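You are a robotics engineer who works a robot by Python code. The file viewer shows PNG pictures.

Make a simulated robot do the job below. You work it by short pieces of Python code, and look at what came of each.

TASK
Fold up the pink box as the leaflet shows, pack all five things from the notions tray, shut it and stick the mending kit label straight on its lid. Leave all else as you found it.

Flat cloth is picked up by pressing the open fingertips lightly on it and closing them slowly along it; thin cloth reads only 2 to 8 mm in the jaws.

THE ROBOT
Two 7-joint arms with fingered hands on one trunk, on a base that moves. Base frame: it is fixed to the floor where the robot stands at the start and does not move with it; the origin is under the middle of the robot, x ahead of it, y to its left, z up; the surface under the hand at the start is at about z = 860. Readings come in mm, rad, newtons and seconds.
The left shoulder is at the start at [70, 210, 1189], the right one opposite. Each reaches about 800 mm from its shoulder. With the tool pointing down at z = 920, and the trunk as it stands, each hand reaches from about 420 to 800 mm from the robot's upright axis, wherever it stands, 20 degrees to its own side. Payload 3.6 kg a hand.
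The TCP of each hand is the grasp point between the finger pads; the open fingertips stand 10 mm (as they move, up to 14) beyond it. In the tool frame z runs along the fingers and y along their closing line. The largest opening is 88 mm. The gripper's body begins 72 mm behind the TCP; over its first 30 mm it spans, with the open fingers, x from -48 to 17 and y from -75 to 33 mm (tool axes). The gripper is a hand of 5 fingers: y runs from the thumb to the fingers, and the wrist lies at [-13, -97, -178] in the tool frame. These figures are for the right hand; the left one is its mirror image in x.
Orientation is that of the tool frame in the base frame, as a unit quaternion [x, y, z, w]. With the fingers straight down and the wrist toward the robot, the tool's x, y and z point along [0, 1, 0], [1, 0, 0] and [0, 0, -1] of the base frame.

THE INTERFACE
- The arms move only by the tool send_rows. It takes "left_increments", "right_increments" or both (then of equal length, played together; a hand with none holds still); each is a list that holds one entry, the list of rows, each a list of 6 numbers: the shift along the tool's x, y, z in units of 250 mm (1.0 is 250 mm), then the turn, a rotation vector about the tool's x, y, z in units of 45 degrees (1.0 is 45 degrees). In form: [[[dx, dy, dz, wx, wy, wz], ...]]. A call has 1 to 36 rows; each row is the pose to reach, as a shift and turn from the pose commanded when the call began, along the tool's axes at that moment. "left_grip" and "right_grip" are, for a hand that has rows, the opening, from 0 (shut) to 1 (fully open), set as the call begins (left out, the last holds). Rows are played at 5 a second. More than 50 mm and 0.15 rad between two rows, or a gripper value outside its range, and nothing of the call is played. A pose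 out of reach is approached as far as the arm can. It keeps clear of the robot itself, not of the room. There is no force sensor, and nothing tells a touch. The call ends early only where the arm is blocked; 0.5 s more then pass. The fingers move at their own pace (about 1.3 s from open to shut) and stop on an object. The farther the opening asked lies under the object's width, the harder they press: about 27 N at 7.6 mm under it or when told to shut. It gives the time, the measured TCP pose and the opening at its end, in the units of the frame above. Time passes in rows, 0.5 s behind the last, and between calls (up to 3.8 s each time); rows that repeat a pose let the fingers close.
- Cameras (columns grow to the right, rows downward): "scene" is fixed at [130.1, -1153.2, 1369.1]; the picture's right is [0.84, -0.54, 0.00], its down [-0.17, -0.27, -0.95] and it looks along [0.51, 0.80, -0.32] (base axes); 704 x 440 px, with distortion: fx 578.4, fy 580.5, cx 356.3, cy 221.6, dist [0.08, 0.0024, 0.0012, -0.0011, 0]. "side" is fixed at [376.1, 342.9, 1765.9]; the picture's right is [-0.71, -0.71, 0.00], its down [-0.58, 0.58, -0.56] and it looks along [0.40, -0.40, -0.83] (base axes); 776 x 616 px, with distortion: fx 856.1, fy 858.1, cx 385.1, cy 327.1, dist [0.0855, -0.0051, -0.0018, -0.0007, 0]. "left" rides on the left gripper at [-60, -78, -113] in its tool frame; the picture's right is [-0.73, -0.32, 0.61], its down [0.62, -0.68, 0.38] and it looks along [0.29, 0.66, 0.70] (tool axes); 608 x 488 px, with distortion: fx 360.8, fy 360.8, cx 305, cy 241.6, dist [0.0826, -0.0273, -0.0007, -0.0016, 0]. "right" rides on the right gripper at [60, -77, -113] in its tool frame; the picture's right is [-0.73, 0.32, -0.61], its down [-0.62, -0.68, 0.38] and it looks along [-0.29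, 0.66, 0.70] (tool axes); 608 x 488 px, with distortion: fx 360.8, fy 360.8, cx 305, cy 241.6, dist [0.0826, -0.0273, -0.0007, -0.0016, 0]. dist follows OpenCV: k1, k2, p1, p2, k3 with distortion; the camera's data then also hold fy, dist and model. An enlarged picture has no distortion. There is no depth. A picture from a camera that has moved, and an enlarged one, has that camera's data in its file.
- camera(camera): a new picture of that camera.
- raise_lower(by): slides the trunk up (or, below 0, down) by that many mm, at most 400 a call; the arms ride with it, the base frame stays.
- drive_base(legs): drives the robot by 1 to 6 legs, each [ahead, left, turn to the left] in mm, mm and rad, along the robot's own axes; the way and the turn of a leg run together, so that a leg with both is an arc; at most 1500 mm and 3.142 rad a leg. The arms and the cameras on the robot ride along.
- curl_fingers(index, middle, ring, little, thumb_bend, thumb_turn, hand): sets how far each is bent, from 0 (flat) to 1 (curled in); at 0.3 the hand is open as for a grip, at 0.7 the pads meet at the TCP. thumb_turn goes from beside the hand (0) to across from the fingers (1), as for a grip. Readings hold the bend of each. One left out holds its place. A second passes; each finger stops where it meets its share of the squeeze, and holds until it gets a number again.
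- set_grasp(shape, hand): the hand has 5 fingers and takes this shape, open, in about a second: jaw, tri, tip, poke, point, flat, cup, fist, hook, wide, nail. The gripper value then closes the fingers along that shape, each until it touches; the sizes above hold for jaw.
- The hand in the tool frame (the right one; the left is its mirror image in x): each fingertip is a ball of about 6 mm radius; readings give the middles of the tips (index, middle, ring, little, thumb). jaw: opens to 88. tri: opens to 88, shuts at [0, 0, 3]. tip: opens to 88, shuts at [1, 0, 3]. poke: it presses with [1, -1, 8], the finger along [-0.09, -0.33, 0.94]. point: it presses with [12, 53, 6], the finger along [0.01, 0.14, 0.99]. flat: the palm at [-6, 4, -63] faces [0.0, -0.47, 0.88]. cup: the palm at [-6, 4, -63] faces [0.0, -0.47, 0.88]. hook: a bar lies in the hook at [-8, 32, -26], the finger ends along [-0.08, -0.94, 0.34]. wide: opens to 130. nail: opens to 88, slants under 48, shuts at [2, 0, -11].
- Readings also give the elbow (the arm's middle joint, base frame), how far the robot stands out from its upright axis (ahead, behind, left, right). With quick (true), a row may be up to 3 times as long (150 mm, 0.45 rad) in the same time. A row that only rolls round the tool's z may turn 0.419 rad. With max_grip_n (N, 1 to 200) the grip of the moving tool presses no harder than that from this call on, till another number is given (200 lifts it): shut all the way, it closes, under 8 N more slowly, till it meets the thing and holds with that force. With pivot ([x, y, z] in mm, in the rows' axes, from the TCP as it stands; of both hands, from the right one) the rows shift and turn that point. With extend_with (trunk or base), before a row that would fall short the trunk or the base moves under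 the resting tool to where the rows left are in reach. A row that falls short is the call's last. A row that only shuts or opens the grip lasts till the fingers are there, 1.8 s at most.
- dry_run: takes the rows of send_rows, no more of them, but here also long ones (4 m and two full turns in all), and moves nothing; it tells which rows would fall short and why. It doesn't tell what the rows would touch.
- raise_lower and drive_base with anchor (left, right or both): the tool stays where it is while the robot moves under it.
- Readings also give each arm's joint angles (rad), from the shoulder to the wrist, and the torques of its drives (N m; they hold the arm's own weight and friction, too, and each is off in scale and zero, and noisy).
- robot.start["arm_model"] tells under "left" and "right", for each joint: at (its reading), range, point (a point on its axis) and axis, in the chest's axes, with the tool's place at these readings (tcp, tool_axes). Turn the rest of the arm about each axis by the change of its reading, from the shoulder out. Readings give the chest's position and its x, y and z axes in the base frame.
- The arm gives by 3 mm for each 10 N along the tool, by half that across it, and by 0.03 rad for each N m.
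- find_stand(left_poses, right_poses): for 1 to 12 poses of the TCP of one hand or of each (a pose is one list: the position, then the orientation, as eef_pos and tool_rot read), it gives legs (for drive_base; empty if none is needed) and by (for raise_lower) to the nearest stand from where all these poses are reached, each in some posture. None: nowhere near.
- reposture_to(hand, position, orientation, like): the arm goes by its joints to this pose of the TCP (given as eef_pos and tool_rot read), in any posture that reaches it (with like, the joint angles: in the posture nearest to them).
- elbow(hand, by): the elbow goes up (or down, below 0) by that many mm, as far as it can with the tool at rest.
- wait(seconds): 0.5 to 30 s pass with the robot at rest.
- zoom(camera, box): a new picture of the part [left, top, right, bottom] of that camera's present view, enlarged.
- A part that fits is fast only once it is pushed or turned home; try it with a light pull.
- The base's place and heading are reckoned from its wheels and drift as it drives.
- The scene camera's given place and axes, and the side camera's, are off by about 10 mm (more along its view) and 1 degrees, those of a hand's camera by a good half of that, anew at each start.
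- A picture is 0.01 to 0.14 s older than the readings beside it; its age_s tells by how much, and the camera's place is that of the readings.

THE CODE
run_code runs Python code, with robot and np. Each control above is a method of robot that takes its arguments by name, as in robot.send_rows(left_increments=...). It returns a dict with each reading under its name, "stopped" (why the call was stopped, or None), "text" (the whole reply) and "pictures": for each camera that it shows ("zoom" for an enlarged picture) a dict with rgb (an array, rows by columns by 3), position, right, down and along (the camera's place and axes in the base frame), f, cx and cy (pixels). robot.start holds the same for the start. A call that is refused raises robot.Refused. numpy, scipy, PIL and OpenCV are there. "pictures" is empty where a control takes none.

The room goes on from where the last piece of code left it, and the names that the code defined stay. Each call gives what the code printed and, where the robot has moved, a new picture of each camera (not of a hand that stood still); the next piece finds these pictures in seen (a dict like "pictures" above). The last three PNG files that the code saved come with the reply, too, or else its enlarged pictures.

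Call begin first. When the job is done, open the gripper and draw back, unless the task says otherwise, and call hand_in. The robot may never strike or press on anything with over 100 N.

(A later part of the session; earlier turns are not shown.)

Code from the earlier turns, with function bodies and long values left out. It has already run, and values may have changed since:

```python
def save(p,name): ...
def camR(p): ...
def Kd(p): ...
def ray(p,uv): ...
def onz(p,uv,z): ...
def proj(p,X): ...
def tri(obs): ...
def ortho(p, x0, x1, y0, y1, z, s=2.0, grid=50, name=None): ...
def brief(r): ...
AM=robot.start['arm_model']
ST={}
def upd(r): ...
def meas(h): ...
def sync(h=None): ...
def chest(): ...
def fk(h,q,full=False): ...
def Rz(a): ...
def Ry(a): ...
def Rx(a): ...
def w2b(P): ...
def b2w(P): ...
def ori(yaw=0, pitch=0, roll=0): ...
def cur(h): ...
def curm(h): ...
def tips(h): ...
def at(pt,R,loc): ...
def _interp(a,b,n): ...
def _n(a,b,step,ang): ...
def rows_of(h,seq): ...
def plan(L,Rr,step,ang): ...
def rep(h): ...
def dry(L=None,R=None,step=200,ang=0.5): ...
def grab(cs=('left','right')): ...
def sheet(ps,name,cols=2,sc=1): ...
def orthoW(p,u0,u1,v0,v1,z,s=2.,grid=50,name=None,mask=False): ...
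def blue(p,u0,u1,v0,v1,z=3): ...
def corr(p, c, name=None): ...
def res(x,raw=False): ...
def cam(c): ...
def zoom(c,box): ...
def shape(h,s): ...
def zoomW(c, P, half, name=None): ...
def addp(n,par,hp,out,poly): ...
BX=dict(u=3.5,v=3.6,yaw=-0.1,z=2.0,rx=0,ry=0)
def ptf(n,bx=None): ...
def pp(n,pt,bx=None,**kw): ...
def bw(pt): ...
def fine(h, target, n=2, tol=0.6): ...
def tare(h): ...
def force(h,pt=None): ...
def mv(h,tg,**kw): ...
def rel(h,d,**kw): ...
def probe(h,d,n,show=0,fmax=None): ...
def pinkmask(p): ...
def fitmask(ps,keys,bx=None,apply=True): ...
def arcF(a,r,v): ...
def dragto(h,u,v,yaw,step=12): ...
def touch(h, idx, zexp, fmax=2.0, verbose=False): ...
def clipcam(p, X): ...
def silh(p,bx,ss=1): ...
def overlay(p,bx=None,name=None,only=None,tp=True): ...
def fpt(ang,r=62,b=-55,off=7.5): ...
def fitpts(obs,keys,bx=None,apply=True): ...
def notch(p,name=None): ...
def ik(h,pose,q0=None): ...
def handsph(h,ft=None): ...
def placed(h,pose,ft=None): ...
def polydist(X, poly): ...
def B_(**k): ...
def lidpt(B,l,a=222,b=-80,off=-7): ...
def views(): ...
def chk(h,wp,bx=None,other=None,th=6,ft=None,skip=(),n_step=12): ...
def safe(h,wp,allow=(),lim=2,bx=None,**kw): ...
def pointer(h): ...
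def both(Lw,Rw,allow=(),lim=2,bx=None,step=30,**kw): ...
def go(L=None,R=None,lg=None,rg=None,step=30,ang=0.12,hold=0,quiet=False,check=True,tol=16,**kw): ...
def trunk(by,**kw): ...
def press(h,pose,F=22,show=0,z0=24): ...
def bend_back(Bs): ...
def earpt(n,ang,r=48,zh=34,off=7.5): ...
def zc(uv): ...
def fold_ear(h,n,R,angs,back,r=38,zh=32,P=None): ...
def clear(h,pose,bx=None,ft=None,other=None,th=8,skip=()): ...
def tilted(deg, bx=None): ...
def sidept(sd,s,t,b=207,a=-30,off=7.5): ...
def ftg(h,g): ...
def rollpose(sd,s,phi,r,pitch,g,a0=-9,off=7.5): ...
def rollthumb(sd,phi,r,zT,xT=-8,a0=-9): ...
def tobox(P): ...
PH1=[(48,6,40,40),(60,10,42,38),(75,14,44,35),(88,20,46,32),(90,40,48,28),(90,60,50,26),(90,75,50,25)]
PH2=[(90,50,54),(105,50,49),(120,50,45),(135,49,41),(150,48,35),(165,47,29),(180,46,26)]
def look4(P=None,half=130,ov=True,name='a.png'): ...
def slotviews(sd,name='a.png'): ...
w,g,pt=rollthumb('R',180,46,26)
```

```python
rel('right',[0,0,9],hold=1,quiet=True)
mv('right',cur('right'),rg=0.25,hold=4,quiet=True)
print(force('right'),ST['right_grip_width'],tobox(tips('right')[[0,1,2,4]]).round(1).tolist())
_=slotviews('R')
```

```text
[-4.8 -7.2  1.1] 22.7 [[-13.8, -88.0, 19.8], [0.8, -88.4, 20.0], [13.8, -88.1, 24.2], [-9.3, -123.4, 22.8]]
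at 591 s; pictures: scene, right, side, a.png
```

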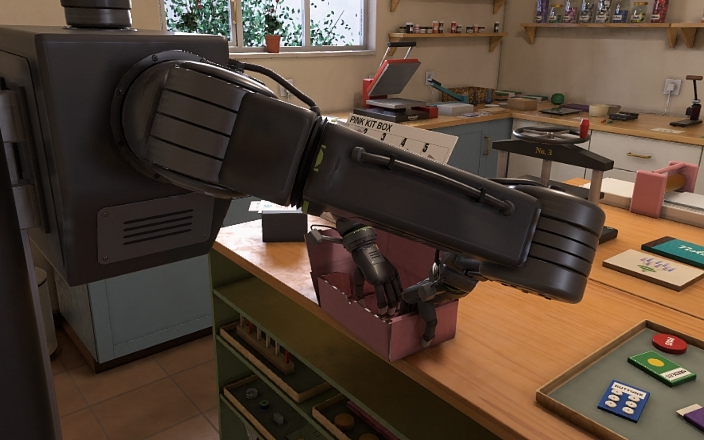

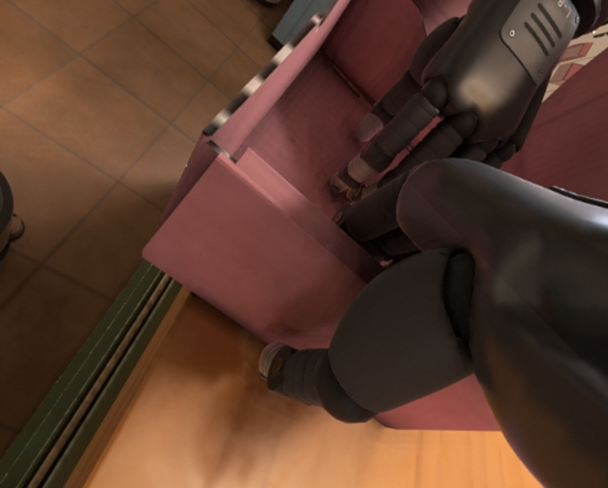

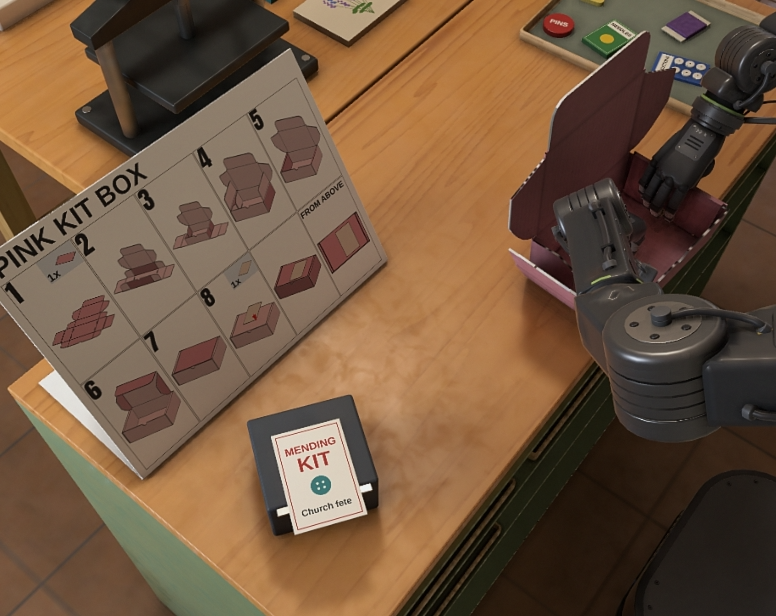

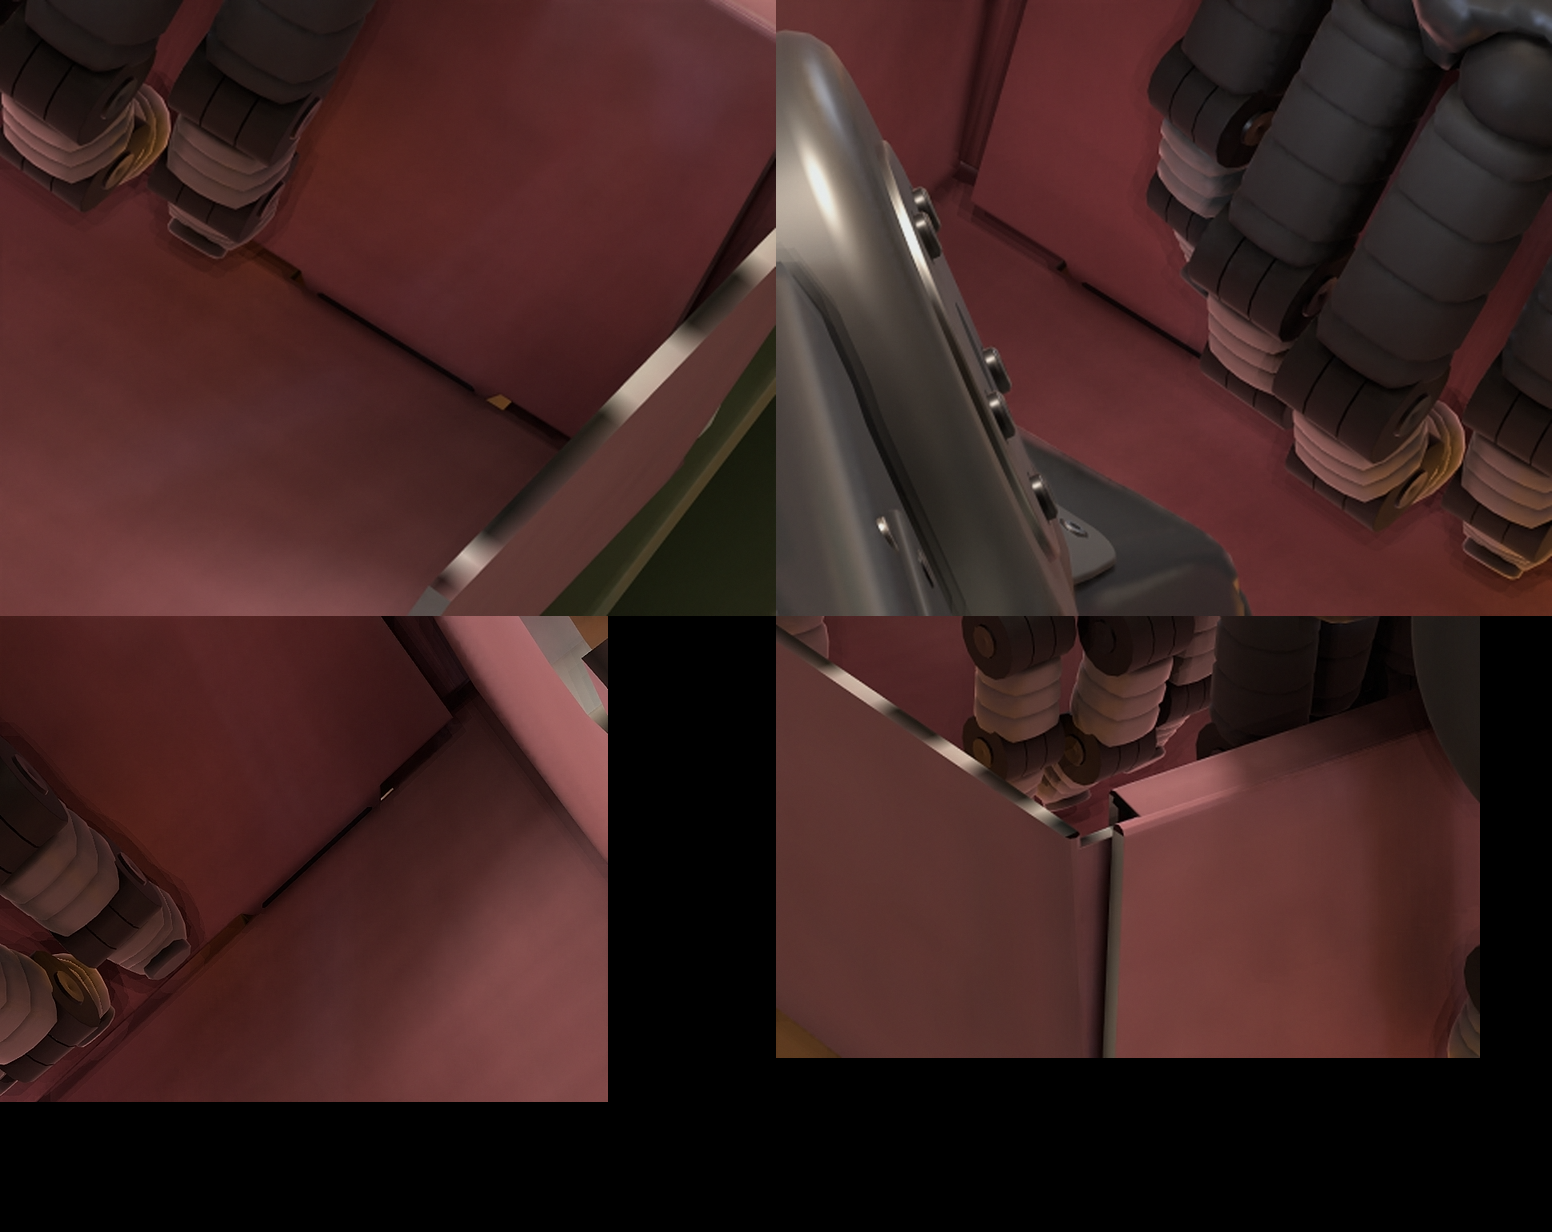

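```python
mv('right',cur('right'),rg=0.45,hold=3,quiet=True)
rel('right',[0,0,85],step=20,hold=1)
BX.update(sR=89,tR=80,iR=99)
ps=look4(ov=False,P=bw([0,-100,40]),half=100)
```

```text
right P [-135.  -102.1  108.6] err [-1.2  0.8 -1.6] rerr [-0.1 -0.2 -0.1] w 39.6 q [1.33, 0.77, -1.69, 1.78, -1.44, 0.79, 2.52] elb [-293.1 -420.6  362.9]
at 594 s; pictures: scene, right, side, a.png
```

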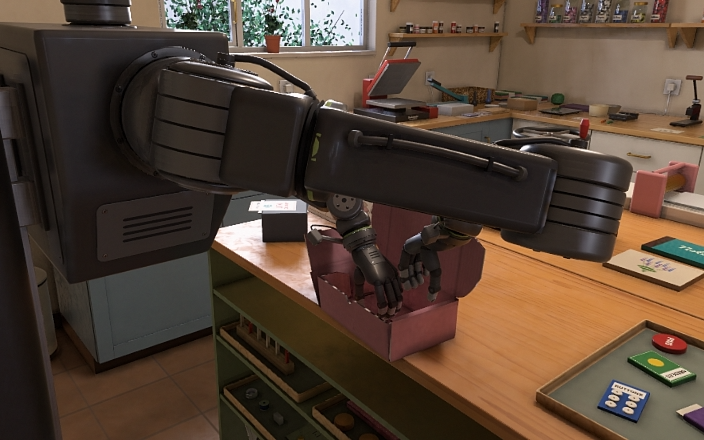

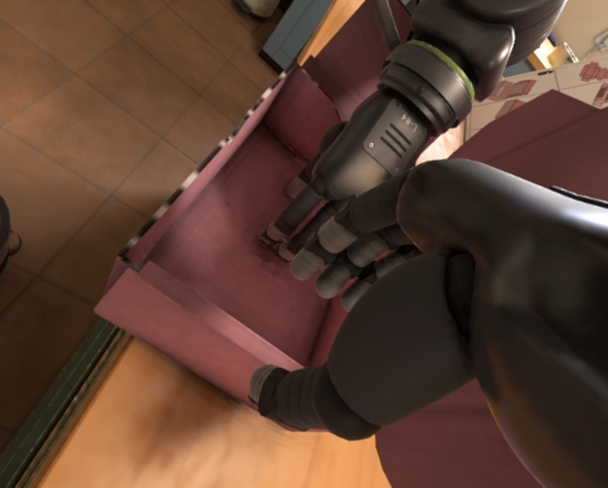

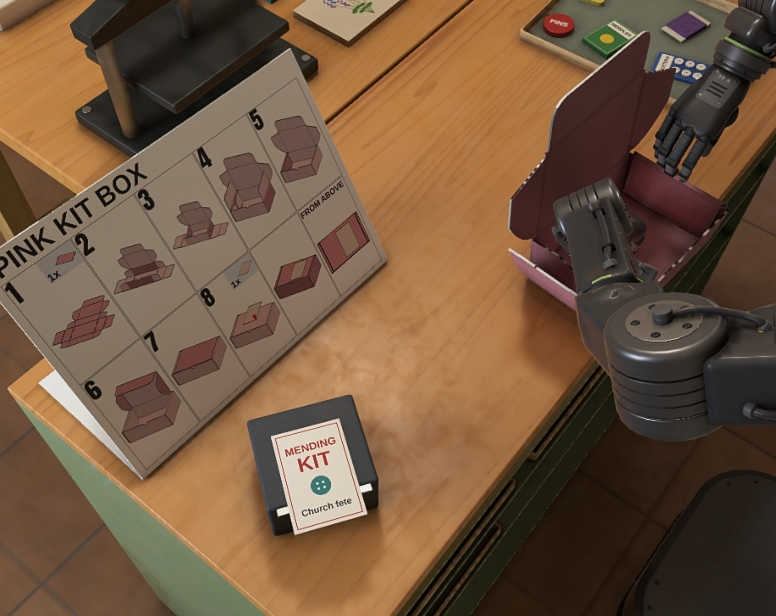

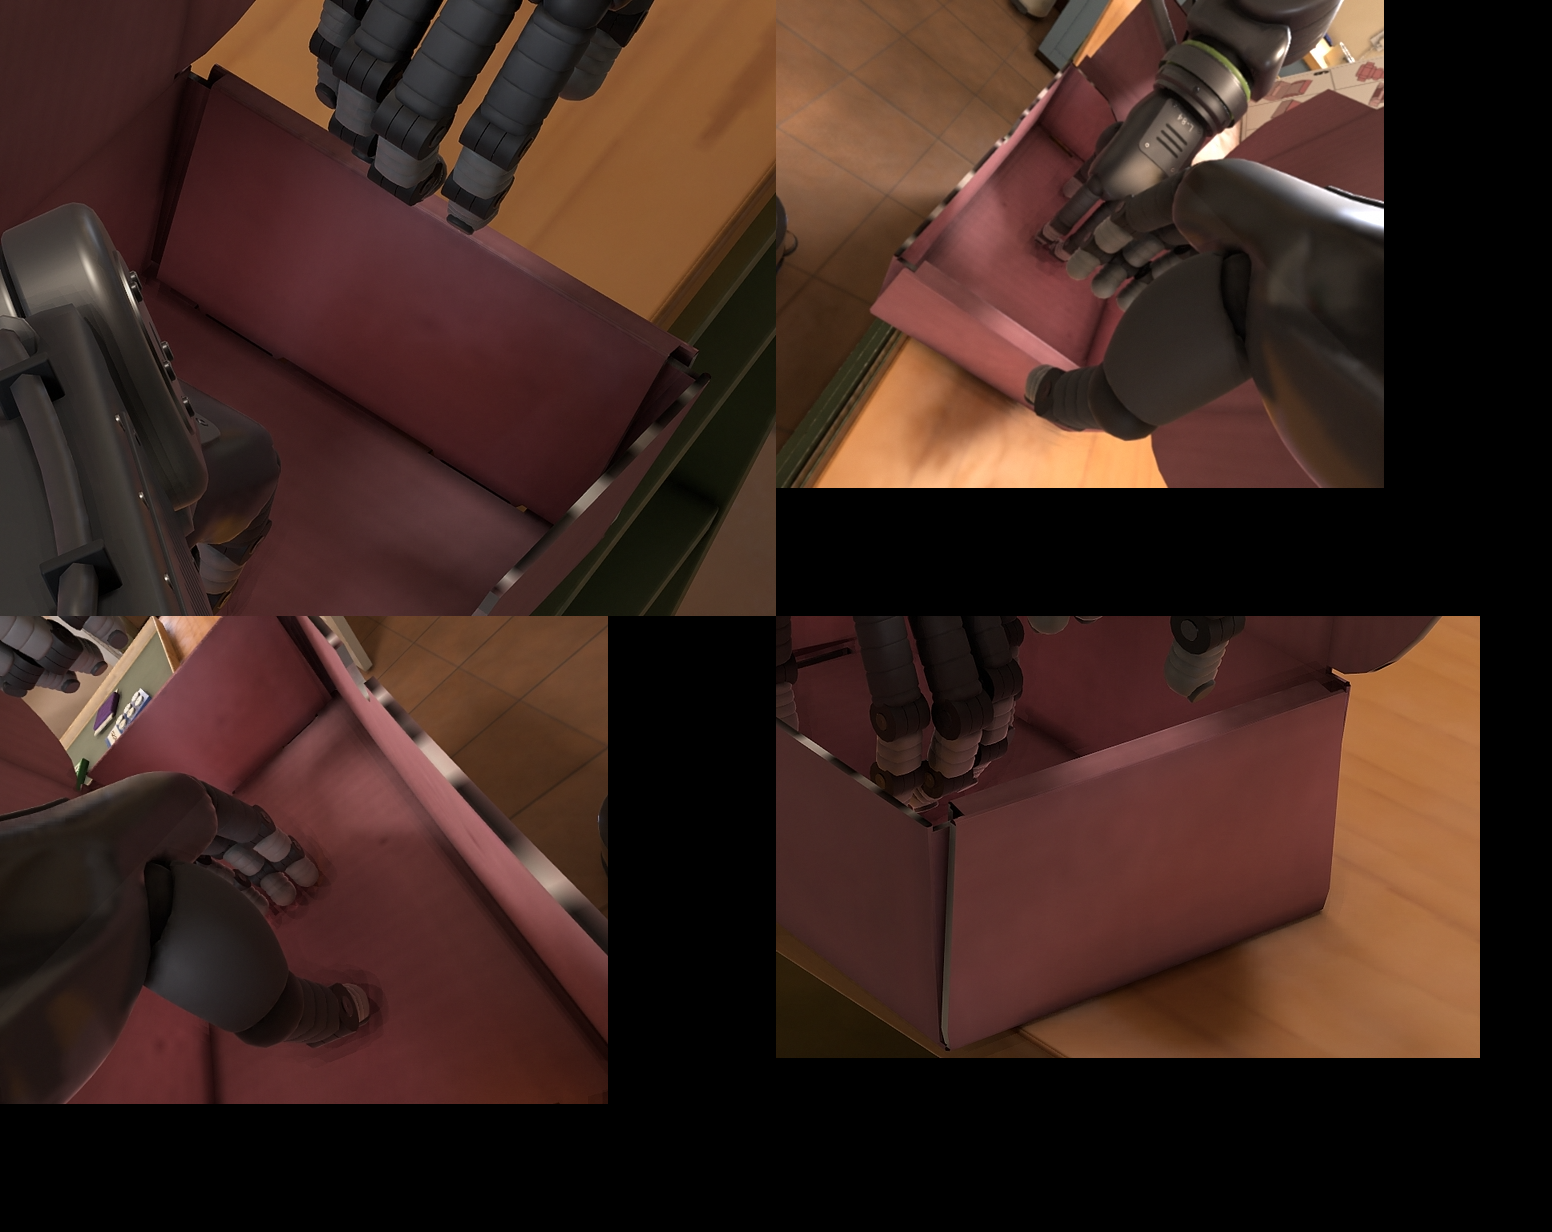

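```python
P,R=cur('left')
mv('left',(np.r_[P[:2],30],R),step=10,quiet=True)
safe('left',[(np.r_[P[:2],100],R),(np.r_[P[0]-10,P[1]+25,185],R),(np.r_[-125,270,185],ori(-92,25))],step=40)
ps=views(); fitmask(ps,['u','v','yaw','sL','iL','B'])
Rr=ori(BX['yaw']+90,0); hp=bw([-5,-30,0])
mv('right',cur('right'),rg=0.55,hold=2,quiet=True)
w=[(np.r_[hp[:2],108],Rr),(np.r_[hp[:2],24],Rr)]
safe('right',w,step=30)
press('right',(hp,Rr),F=30)
ps=views(); sheet([overlay(p) for p in ps],'a.png')
```

```text
left P [-125.7  272.8  187.8] err [-0.7  2.8  2.8] rerr [-0.2 -0.1 -0.2] w 49.8 q [1.21, 1.19, -1.43, 1.39, 2.59, -1.32, -1.7] elb [-394.1  463.8  375.9]
{'u': -116.4, 'v': 3.0, 'yaw': -4.4, 'sL': 56.3, 'iL': 6.2, 'B': 84.3} cost 33083 -> 31990
right P [-125.2  -27.3   21.3] err [-1.5 -0.8 -2.7] rerr [ 0.   0.  -0.2] w 47.3 q [1.18, 0.5, -1.73, 1.52, -1.53, 0.64, 2.51] elb [-268.4 -354.4  309.8]
press right [-0.1 -0.8 29.4] [[-126.8    6.6   10.6]
 [-126.7  -55.6   10.7]]
at 607 s; pictures: scene, right, left, side, a.png
```

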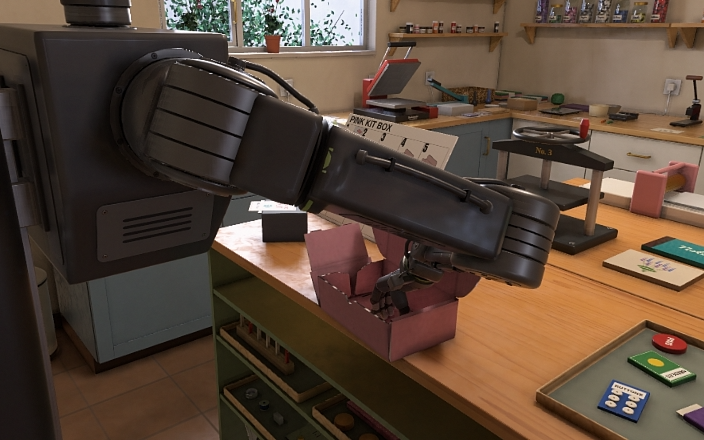

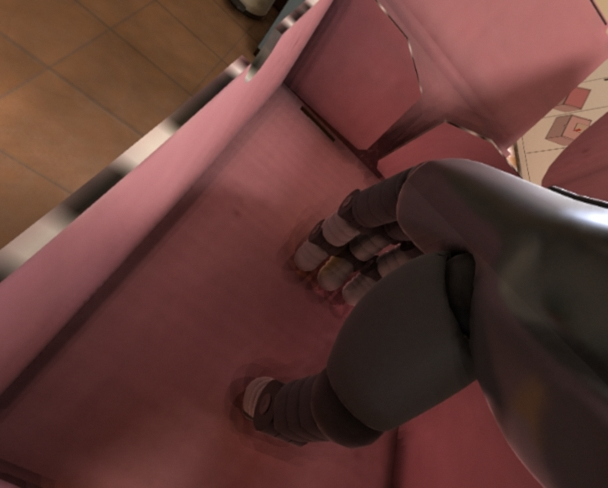

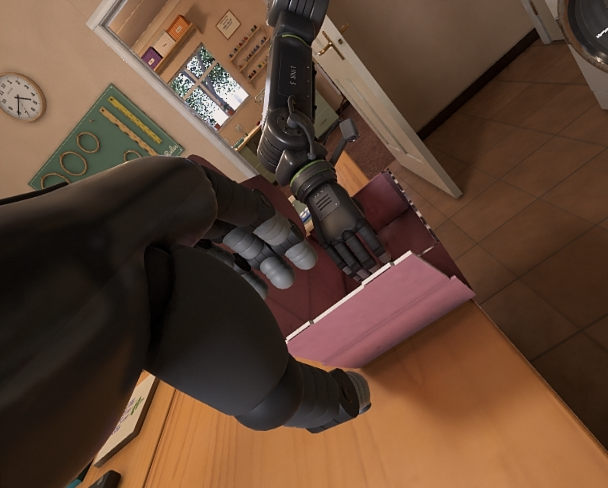

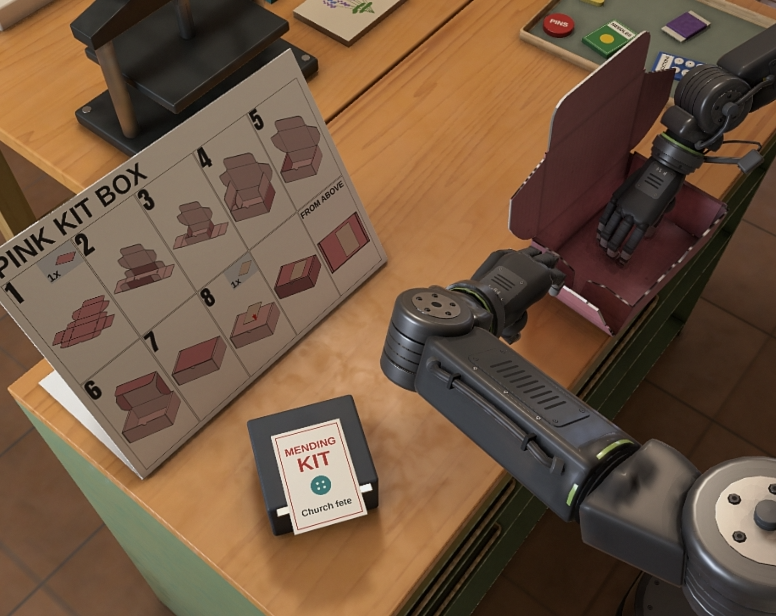

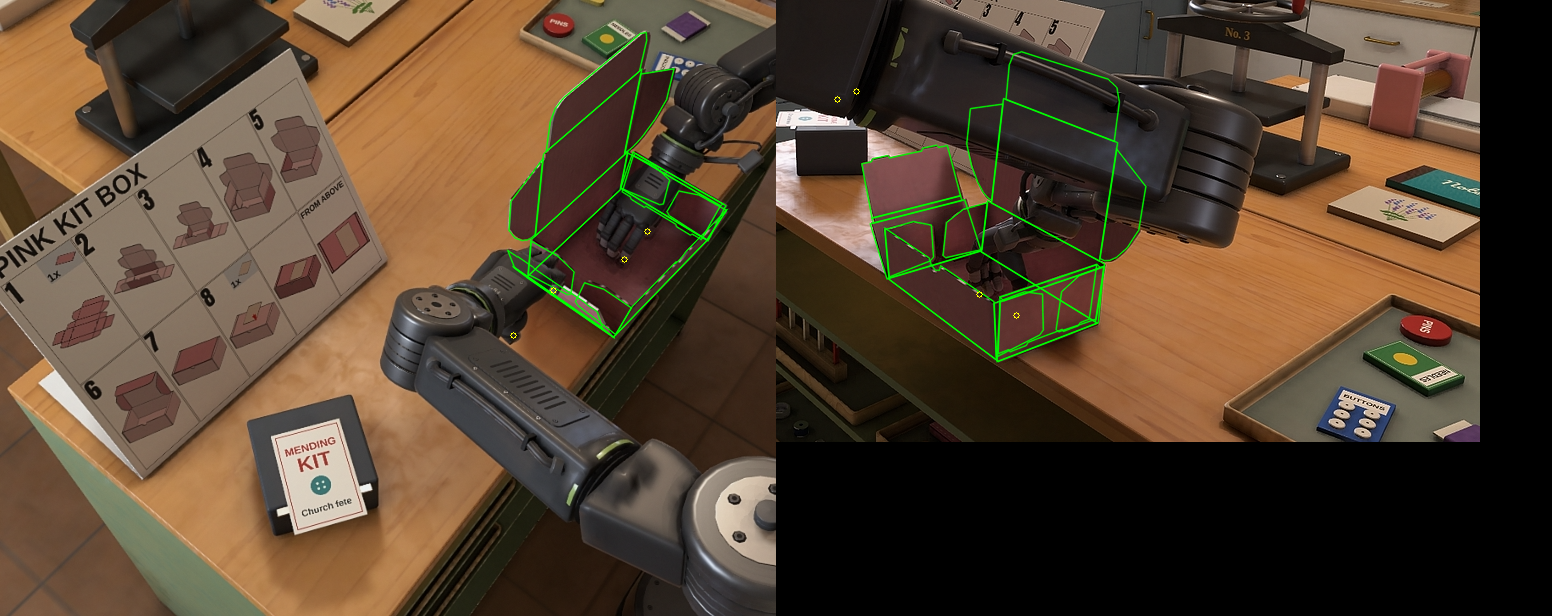

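```python
BX.update(v=1.8)
oth=placed('right',curm('right'))
for s,phi,r,pt in PH1:
    w=rollpose('L',s,phi,r,pt,0.65)
    print(s,phi,[c for c in clear('left',w,bx=B_(sL=s,tL=phi/2,iL=phi/2),ft=ftg('left',.65),other=oth,th=15) if '-iL' not in c])
for phi,r,zT in PH2[:4]:
    w,g,pt=rollthumb('L',phi,r,zT)
    print(phi,[c for c in clear('left',w,bx=B_(sL=90,tL=phi/2,iL=phi/2),ft=ftg('left',g),other=oth,th=12) if '-iL' not in c], clear('right',curm('right'),bx=B_(sL=90,tL=phi/2,iL=phi/2),th=15,skip=('base',)))
W1=[rollpose('L',s,phi,r,pt,0.65) for s,phi,r,pt in PH1]
w0=rollpose('L',48,6,40,40,0.65,off=22)
print(dry(L=[w0]+W1+[rollthumb('L',*x)[0] for x in PH2]).split('\n')[0])
safe('left',[(w0[0]+[0,25,30],w0[1]),w0],step=30,hold=1,lg=0.65)
tare('left')
mv('left',W1[:4],step=8,ang=0.06,hold=1); print(force('left',tips('left')[0]),ST['left_fingertips'])
mv('left',W1[4:6],step=6,ang=0.06,hold=2); print(force('left',tips('left')[0]),ST['left_fingertips'])
BX.update(sL=90,tL=30,iL=30)
ps=look4(P=bw([0,90,60]),ov=['sL','tL','iL','base'])
```

```text
48 6 []
60 10 []
75 14 []
88 20 []
90 40 []
90 60 ['thumb-sL 14', 'thumb-tL 14']
90 75 ['thumb-eFL 11', 'thumb-sL 6', 'thumb-tL 6']
90 ['thumb-eFL 4', 'thumb-sL 1', 'thumb-tL 9'] ['idx-table 5', 'mid-table 4', 'ring-table 7', 'thumb-table 4']
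105 ['thumb-eFL 4', 'thumb-sL 1', 'thumb-tL 11'] ['mid-iL 15', 'idx-table 5', 'mid-table 4', 'ring-table 7', 'thumb-table 4']
120 ['thumb-eFL 3', 'thumb-sL 0', 'thumb-tL 10'] ['idx-table 5', 'mid-table 4', 'ring-table 7', 'thumb-table 4']
135 ['thumb-eFL 3', 'thumb-sL 0', 'thumb-tL 6'] ['idx-table 5', 'mid-table 4', 'ring-table 7', 'thumb-table 4']
left hand would fall short: row 1, 2 (row 1: joint 5, 6 at its end (1 is at the shoulder); short by 30.0 mm and 0.07 rad; another posture of the arm reaches the last pose; with extend_with the robot looks for a place from which the rows are in reach)
left hand would fall short: row 3, 4, 5, 6, 7 (row 3: joint 5, 6 at its end (1 is at the shoulder); short by 10.0 mm and 0.035 rad; the last pose is in reach with the trunk moved by -100.0 mm; with extend_with the robot looks for a place from which the rows are in reach)
Traceback (most recent call last):
  File "code98", line 13, in <module>
    safe('left',[(w0[0]+[0,25,30],w0[1]),w0],step=30,hold=1,lg=0.65)
    ~~~~^^^^^^^^^^^^^^^^^^^^^^^^^^^^^^^^^^^^^^^^^^^^^^^^^^^^^^^^^^^^
  File "code46", line 15, in safe
    return mv(h,wp,**kw)
  File "code17", line 11, in mv
    def mv(h,tg,**kw): return go(**{('L' if h=='left' else 'R'):tg},**kw)
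                              ~~^^^^^^^^^^^^^^^^^^^^^^^^^^^^^^^^^^^^^^^^^
  File "code48", line 17, in go
    if 'every row is in reach' not in t: print(t.split('\n')[0]); raise RuntimeError('reach')
                                                                  ^^^^^^^^^^^^^^^^^^^^^^^^^^^
RuntimeError: reach
at 607 s; pictures: scene, side
```

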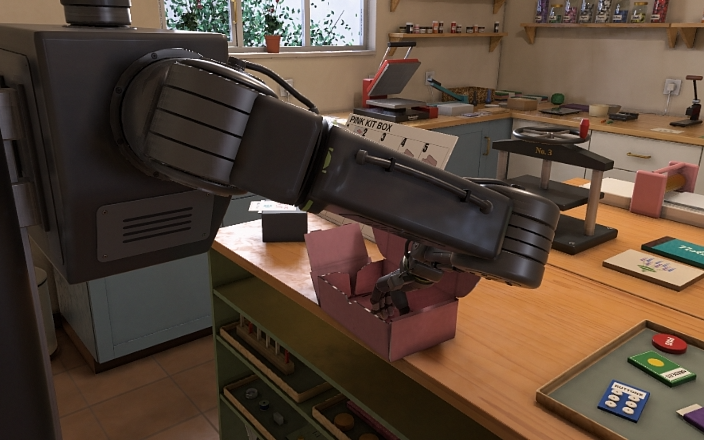

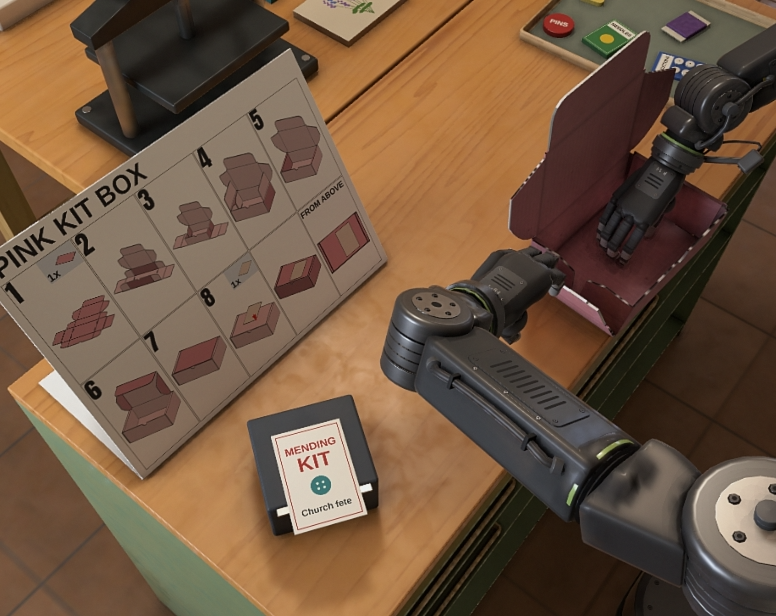

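```python
print(np.array(AM['left']['range']).round(2).tolist(), np.array(AM['right']['range']).round(2).tolist())
def rollposeH(sd,s,phi,r,pitch,g,dh=0,a0=-9,off=7.5):
    sg=1 if sd=='L' else -1
    F=pp('i'+sd,[a0,sg*(183.8+r),-off],**{'s'+sd:s,'t'+sd:phi/2,'i'+sd:phi/2})
    return at(F,ori(BX['yaw']-sg*(90-dh),pitch),[0,(12.5+88*g)/2,3])
for dh0,dp in ((15,0),(20,-5),(25,0)):
    DH=[dh0,dh0*.9,dh0*.7,dh0*.4,dh0*.2,0,0]
    Wt=[rollposeH('L',s,phi,r,pt+(dp if k<3 else 0),0.65,dh) for k,((s,phi,r,pt),dh) in enumerate(zip(PH1,DH))]
    w0=rollposeH('L',48,6,40,40+dp,0.65,dh0,off=22)
    print(dh0,dp,dry(L=[(w0[0]+[0,25,30],w0[1]),w0]+Wt+[rollthumb('L',*x)[0] for x in PH2]).split('\n')[0])
q=None
for w in [w0]+Wt+[rollthumb('L',*x)[0] for x in PH2]:
    q,e=ik('left',w,q); print(np.round(q,2).tolist(),round(e,1))
```

```text
[[-1.15, 2.97], [-0.4, 2.57], [-2.57, 2.57], [0.03, 2.51], [-2.86, 2.86], [-1.41, 1.41], [-3.0, 3.0]] [[-1.15, 2.97], [-0.4, 2.57], [-2.57, 2.57], [0.03, 2.51], [-2.86, 2.86], [-1.41, 1.41], [-3.0, 3.0]]
15 0 every row is in reach
20 -5 every row is in reach
25 0 every row is in reach
[0.55, 1.05, -1.06, 1.33, 2.86, -0.93, -2.03] 0.0
[0.55, 1.07, -1.06, 1.39, 2.86, -0.89, -2.01] 0.0
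[0.62, 1.09, -1.11, 1.49, 2.78, -0.83, -1.91] 0.0
[0.74, 1.07, -1.18, 1.55, 2.66, -0.82, -1.77] 0.0
[0.85, 0.99, -1.25, 1.53, 2.54, -0.88, -1.67] 0.0
[0.94, 0.92, -1.32, 1.51, 2.44, -0.91, -1.59] 0.0
[0.97, 0.84, -1.35, 1.44, 2.39, -0.98, -1.6] 0.0
[0.97, 0.82, -1.36, 1.43, 2.37, -0.96, -1.59] 0.0
[0.95, 0.8, -1.37, 1.4, 2.37, -0.95, -1.62] 0.0
[1.01, 0.79, -1.45, 1.45, 2.25, -0.89, -1.49] 0.0
[1.09, 0.77, -1.54, 1.48, 2.1, -0.85, -1.34] 0.0
[1.15, 0.75, -1.61, 1.51, 1.98, -0.84, -1.21] 0.0
[1.17, 0.74, -1.65, 1.51, 1.92, -0.84, -1.16] 0.0
[1.16, 0.74, -1.65, 1.49, 1.92, -0.84, -1.17] 0.0
[1.17, 0.74, -1.66, 1.49, 1.9, -0.84, -1.17] 0.0
at 607 s; pictures: scene, side
```

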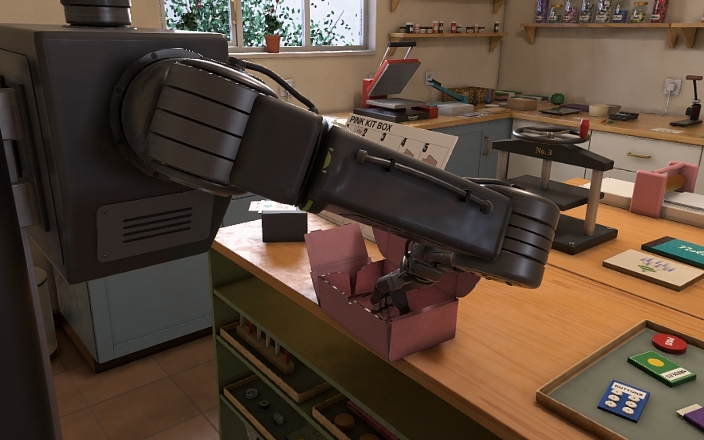

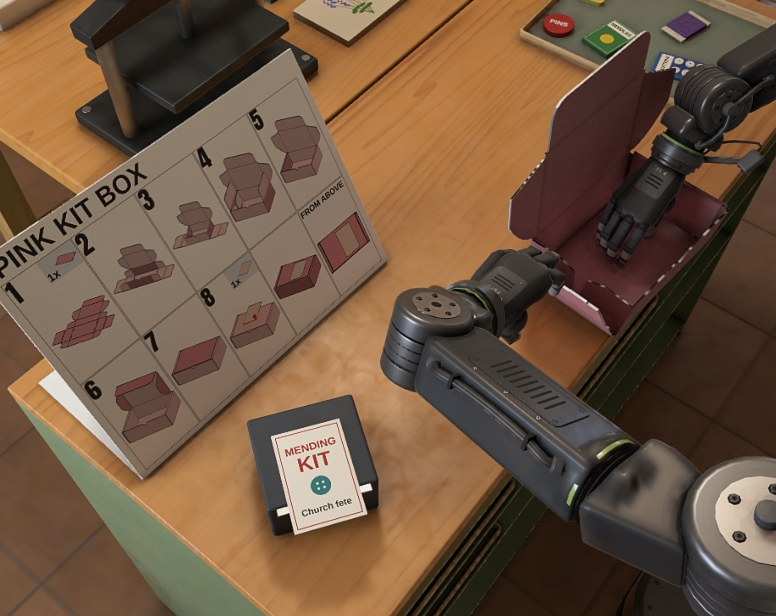

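```python
dh0,dp=20,-5
DH=[dh0,dh0*.9,dh0*.7,dh0*.4,dh0*.2,0,0]
W1=[rollposeH('L',s,phi,r,pt+(dp if k<3 else 0),0.65,dh) for k,((s,phi,r,pt),dh) in enumerate(zip(PH1,DH))]
w0=rollposeH('L',48,6,40,40+dp,0.65,dh0,off=28)
safe('left',[(w0[0]+[0,25,30],w0[1]),w0],step=30,hold=1,lg=0.65)
tare('left')
mv('left',W1[:4],step=8,ang=0.06,hold=1); print(force('left',tips('left')[0]),ST['left_fingertips'])
mv('left',W1[4:6],step=6,ang=0.06,hold=2); print(force('left',tips('left')[0]),ST['left_fingertips'])
BX.update(sL=90,tL=30,iL=30)
ps=look4(P=bw([0,90,60]),ov=['sL','tL','iL','base'])
```

```text
left P [-120.5  238.4   58.3] err [-2.6  2.7  1.4] rerr [-0.  -0.4 -0.4] w 60.0 q [0.62, 1.04, -1.09, 1.28, 2.72, -1.01, -1.94] elb [-412.2  442.4  287.1]
left P [-119.4  136.1  108.2] err [0.1 0.4 0.4] rerr [-0.  -0.4 -0.5] w 58.6 q [0.7, 0.92, -0.99, 1.5, 2.34, -1.01, -1.57] elb [-381.8  419.8  274.5]
[-1.6  4.9 -0.4] [[-5.6, 34.4, 3.0], [8.5, 34.4, 2.8], [23.4, 35.6, -0.5], [35.6, 37.6, -10.9], [0.5, -34.4, 3.3]]
left P [-118.3  100.1   95.3] err [-0.5 -0.  -0.6] rerr [-0.  -0.3 -0.5] w 59.1 q [0.82, 0.81, -1.1, 1.45, 2.21, -1.07, -1.51] elb [-347.3  394.6  274.7]
[-1.5  5.5  0.9] [[-4.6, 35.8, 4.0], [8.5, 34.4, 2.8], [23.4, 35.6, -0.5], [35.6, 37.6, -10.9], [0.5, -34.4, 3.3]]
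at 616 s; pictures: scene, left, side, a.png
```

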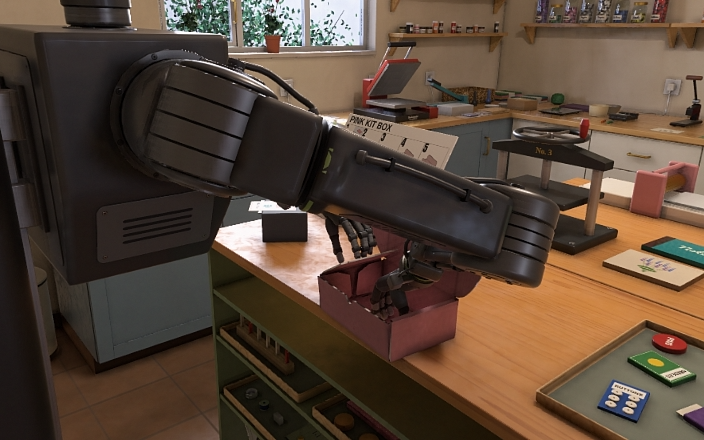

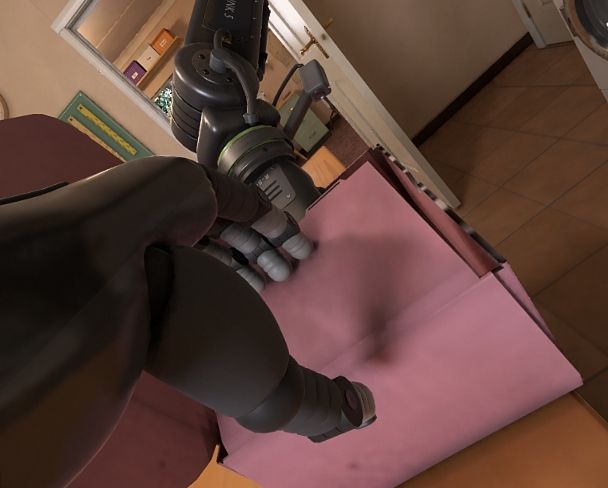

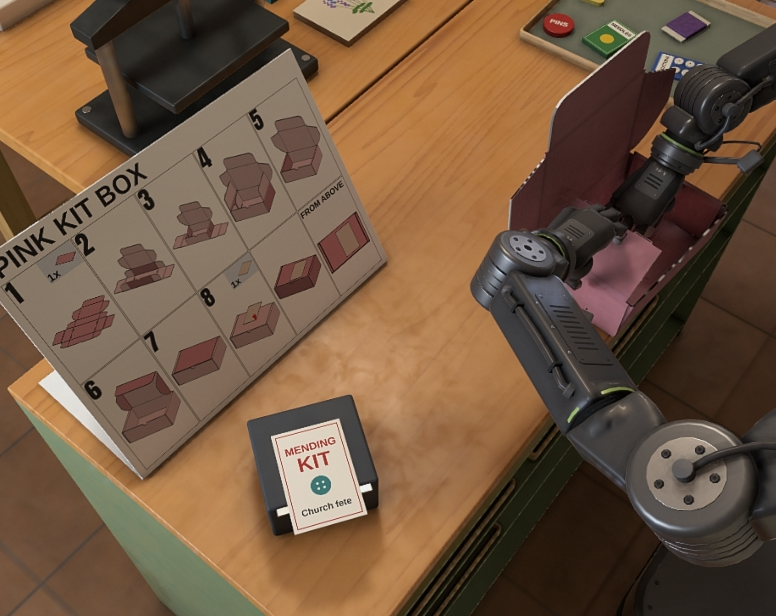

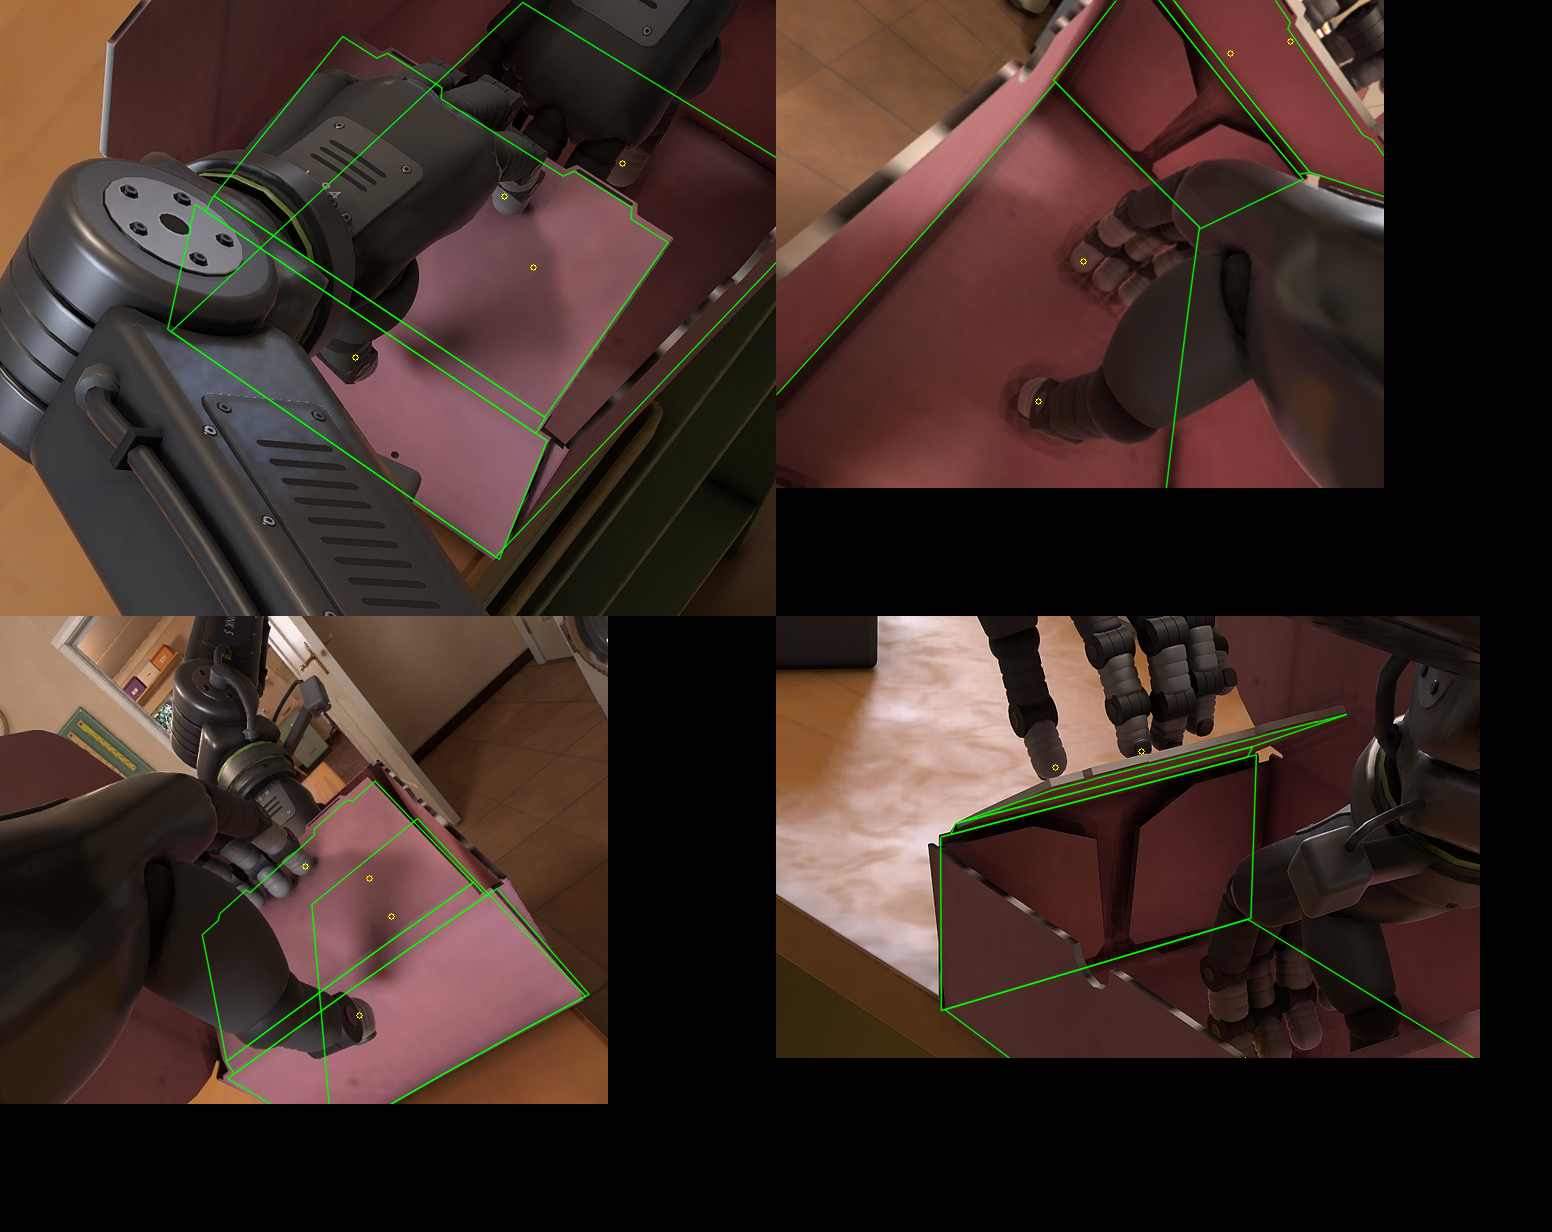

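```python
mv('left',W1[6],step=6,ang=0.06,quiet=True)
for x in PH2[:4]+[(148,48,36),(158,48,31),(168,47,28)]:
    w,g,pt=rollthumb('L',*x)
    kw={} if x[0]==90 else dict(lg=g)
    mv('left',w,step=5,ang=0.05,hold=1 if x[0]<140 else 2,quiet=True,**kw)
    f=force('left'); print(x,round(88*g,1),f,ST['left_grip_width'],tobox(tips('left')[[0,4]]).round(1).tolist())
    if np.linalg.norm(f)>25: break
BX.update(sL=90,tL=80,iL=88)
ps=look4(P=bw([0,90,40]),ov=False)
```

```text
(90, 50, 54) 56.6 [-1.9  7.1  2.3] 58.4 [[-15.3, 56.4, 82.0], [-9.3, 117.4, 53.5]]
(105, 50, 49) 54.0 [-2.3  5.7  1.3] 52.8 [[-14.5, 53.8, 70.9], [-9.6, 118.4, 51.2]]
(120, 50, 45) 49.0 [-2.8  5.3  2.7] 50.2 [[-14.6, 54.8, 57.9], [-9.8, 117.0, 45.9]]
(135, 49, 41) 41.4 [-4.6  6.4  2.9] 36.5 [[-13.5, 63.5, 46.4], [-8.6, 112.3, 42.7]]
(148, 48, 36) 33.4 [-3.9  6.8  3.2] 29.1 [[-13.6, 73.3, 38.1], [-8.0, 114.4, 36.9]]
(158, 48, 31) 26.6 [-3.5  6.3  2.9] 26.7 [[-14.2, 78.7, 31.6], [-9.2, 115.5, 32.3]]
(168, 47, 28) 18.9 [-4.8  5.3  4.8] 20.4 [[-15.1, 85.0, 30.5], [-10.5, 112.5, 32.0]]
at 626 s; pictures: scene, left, side, a.png
```

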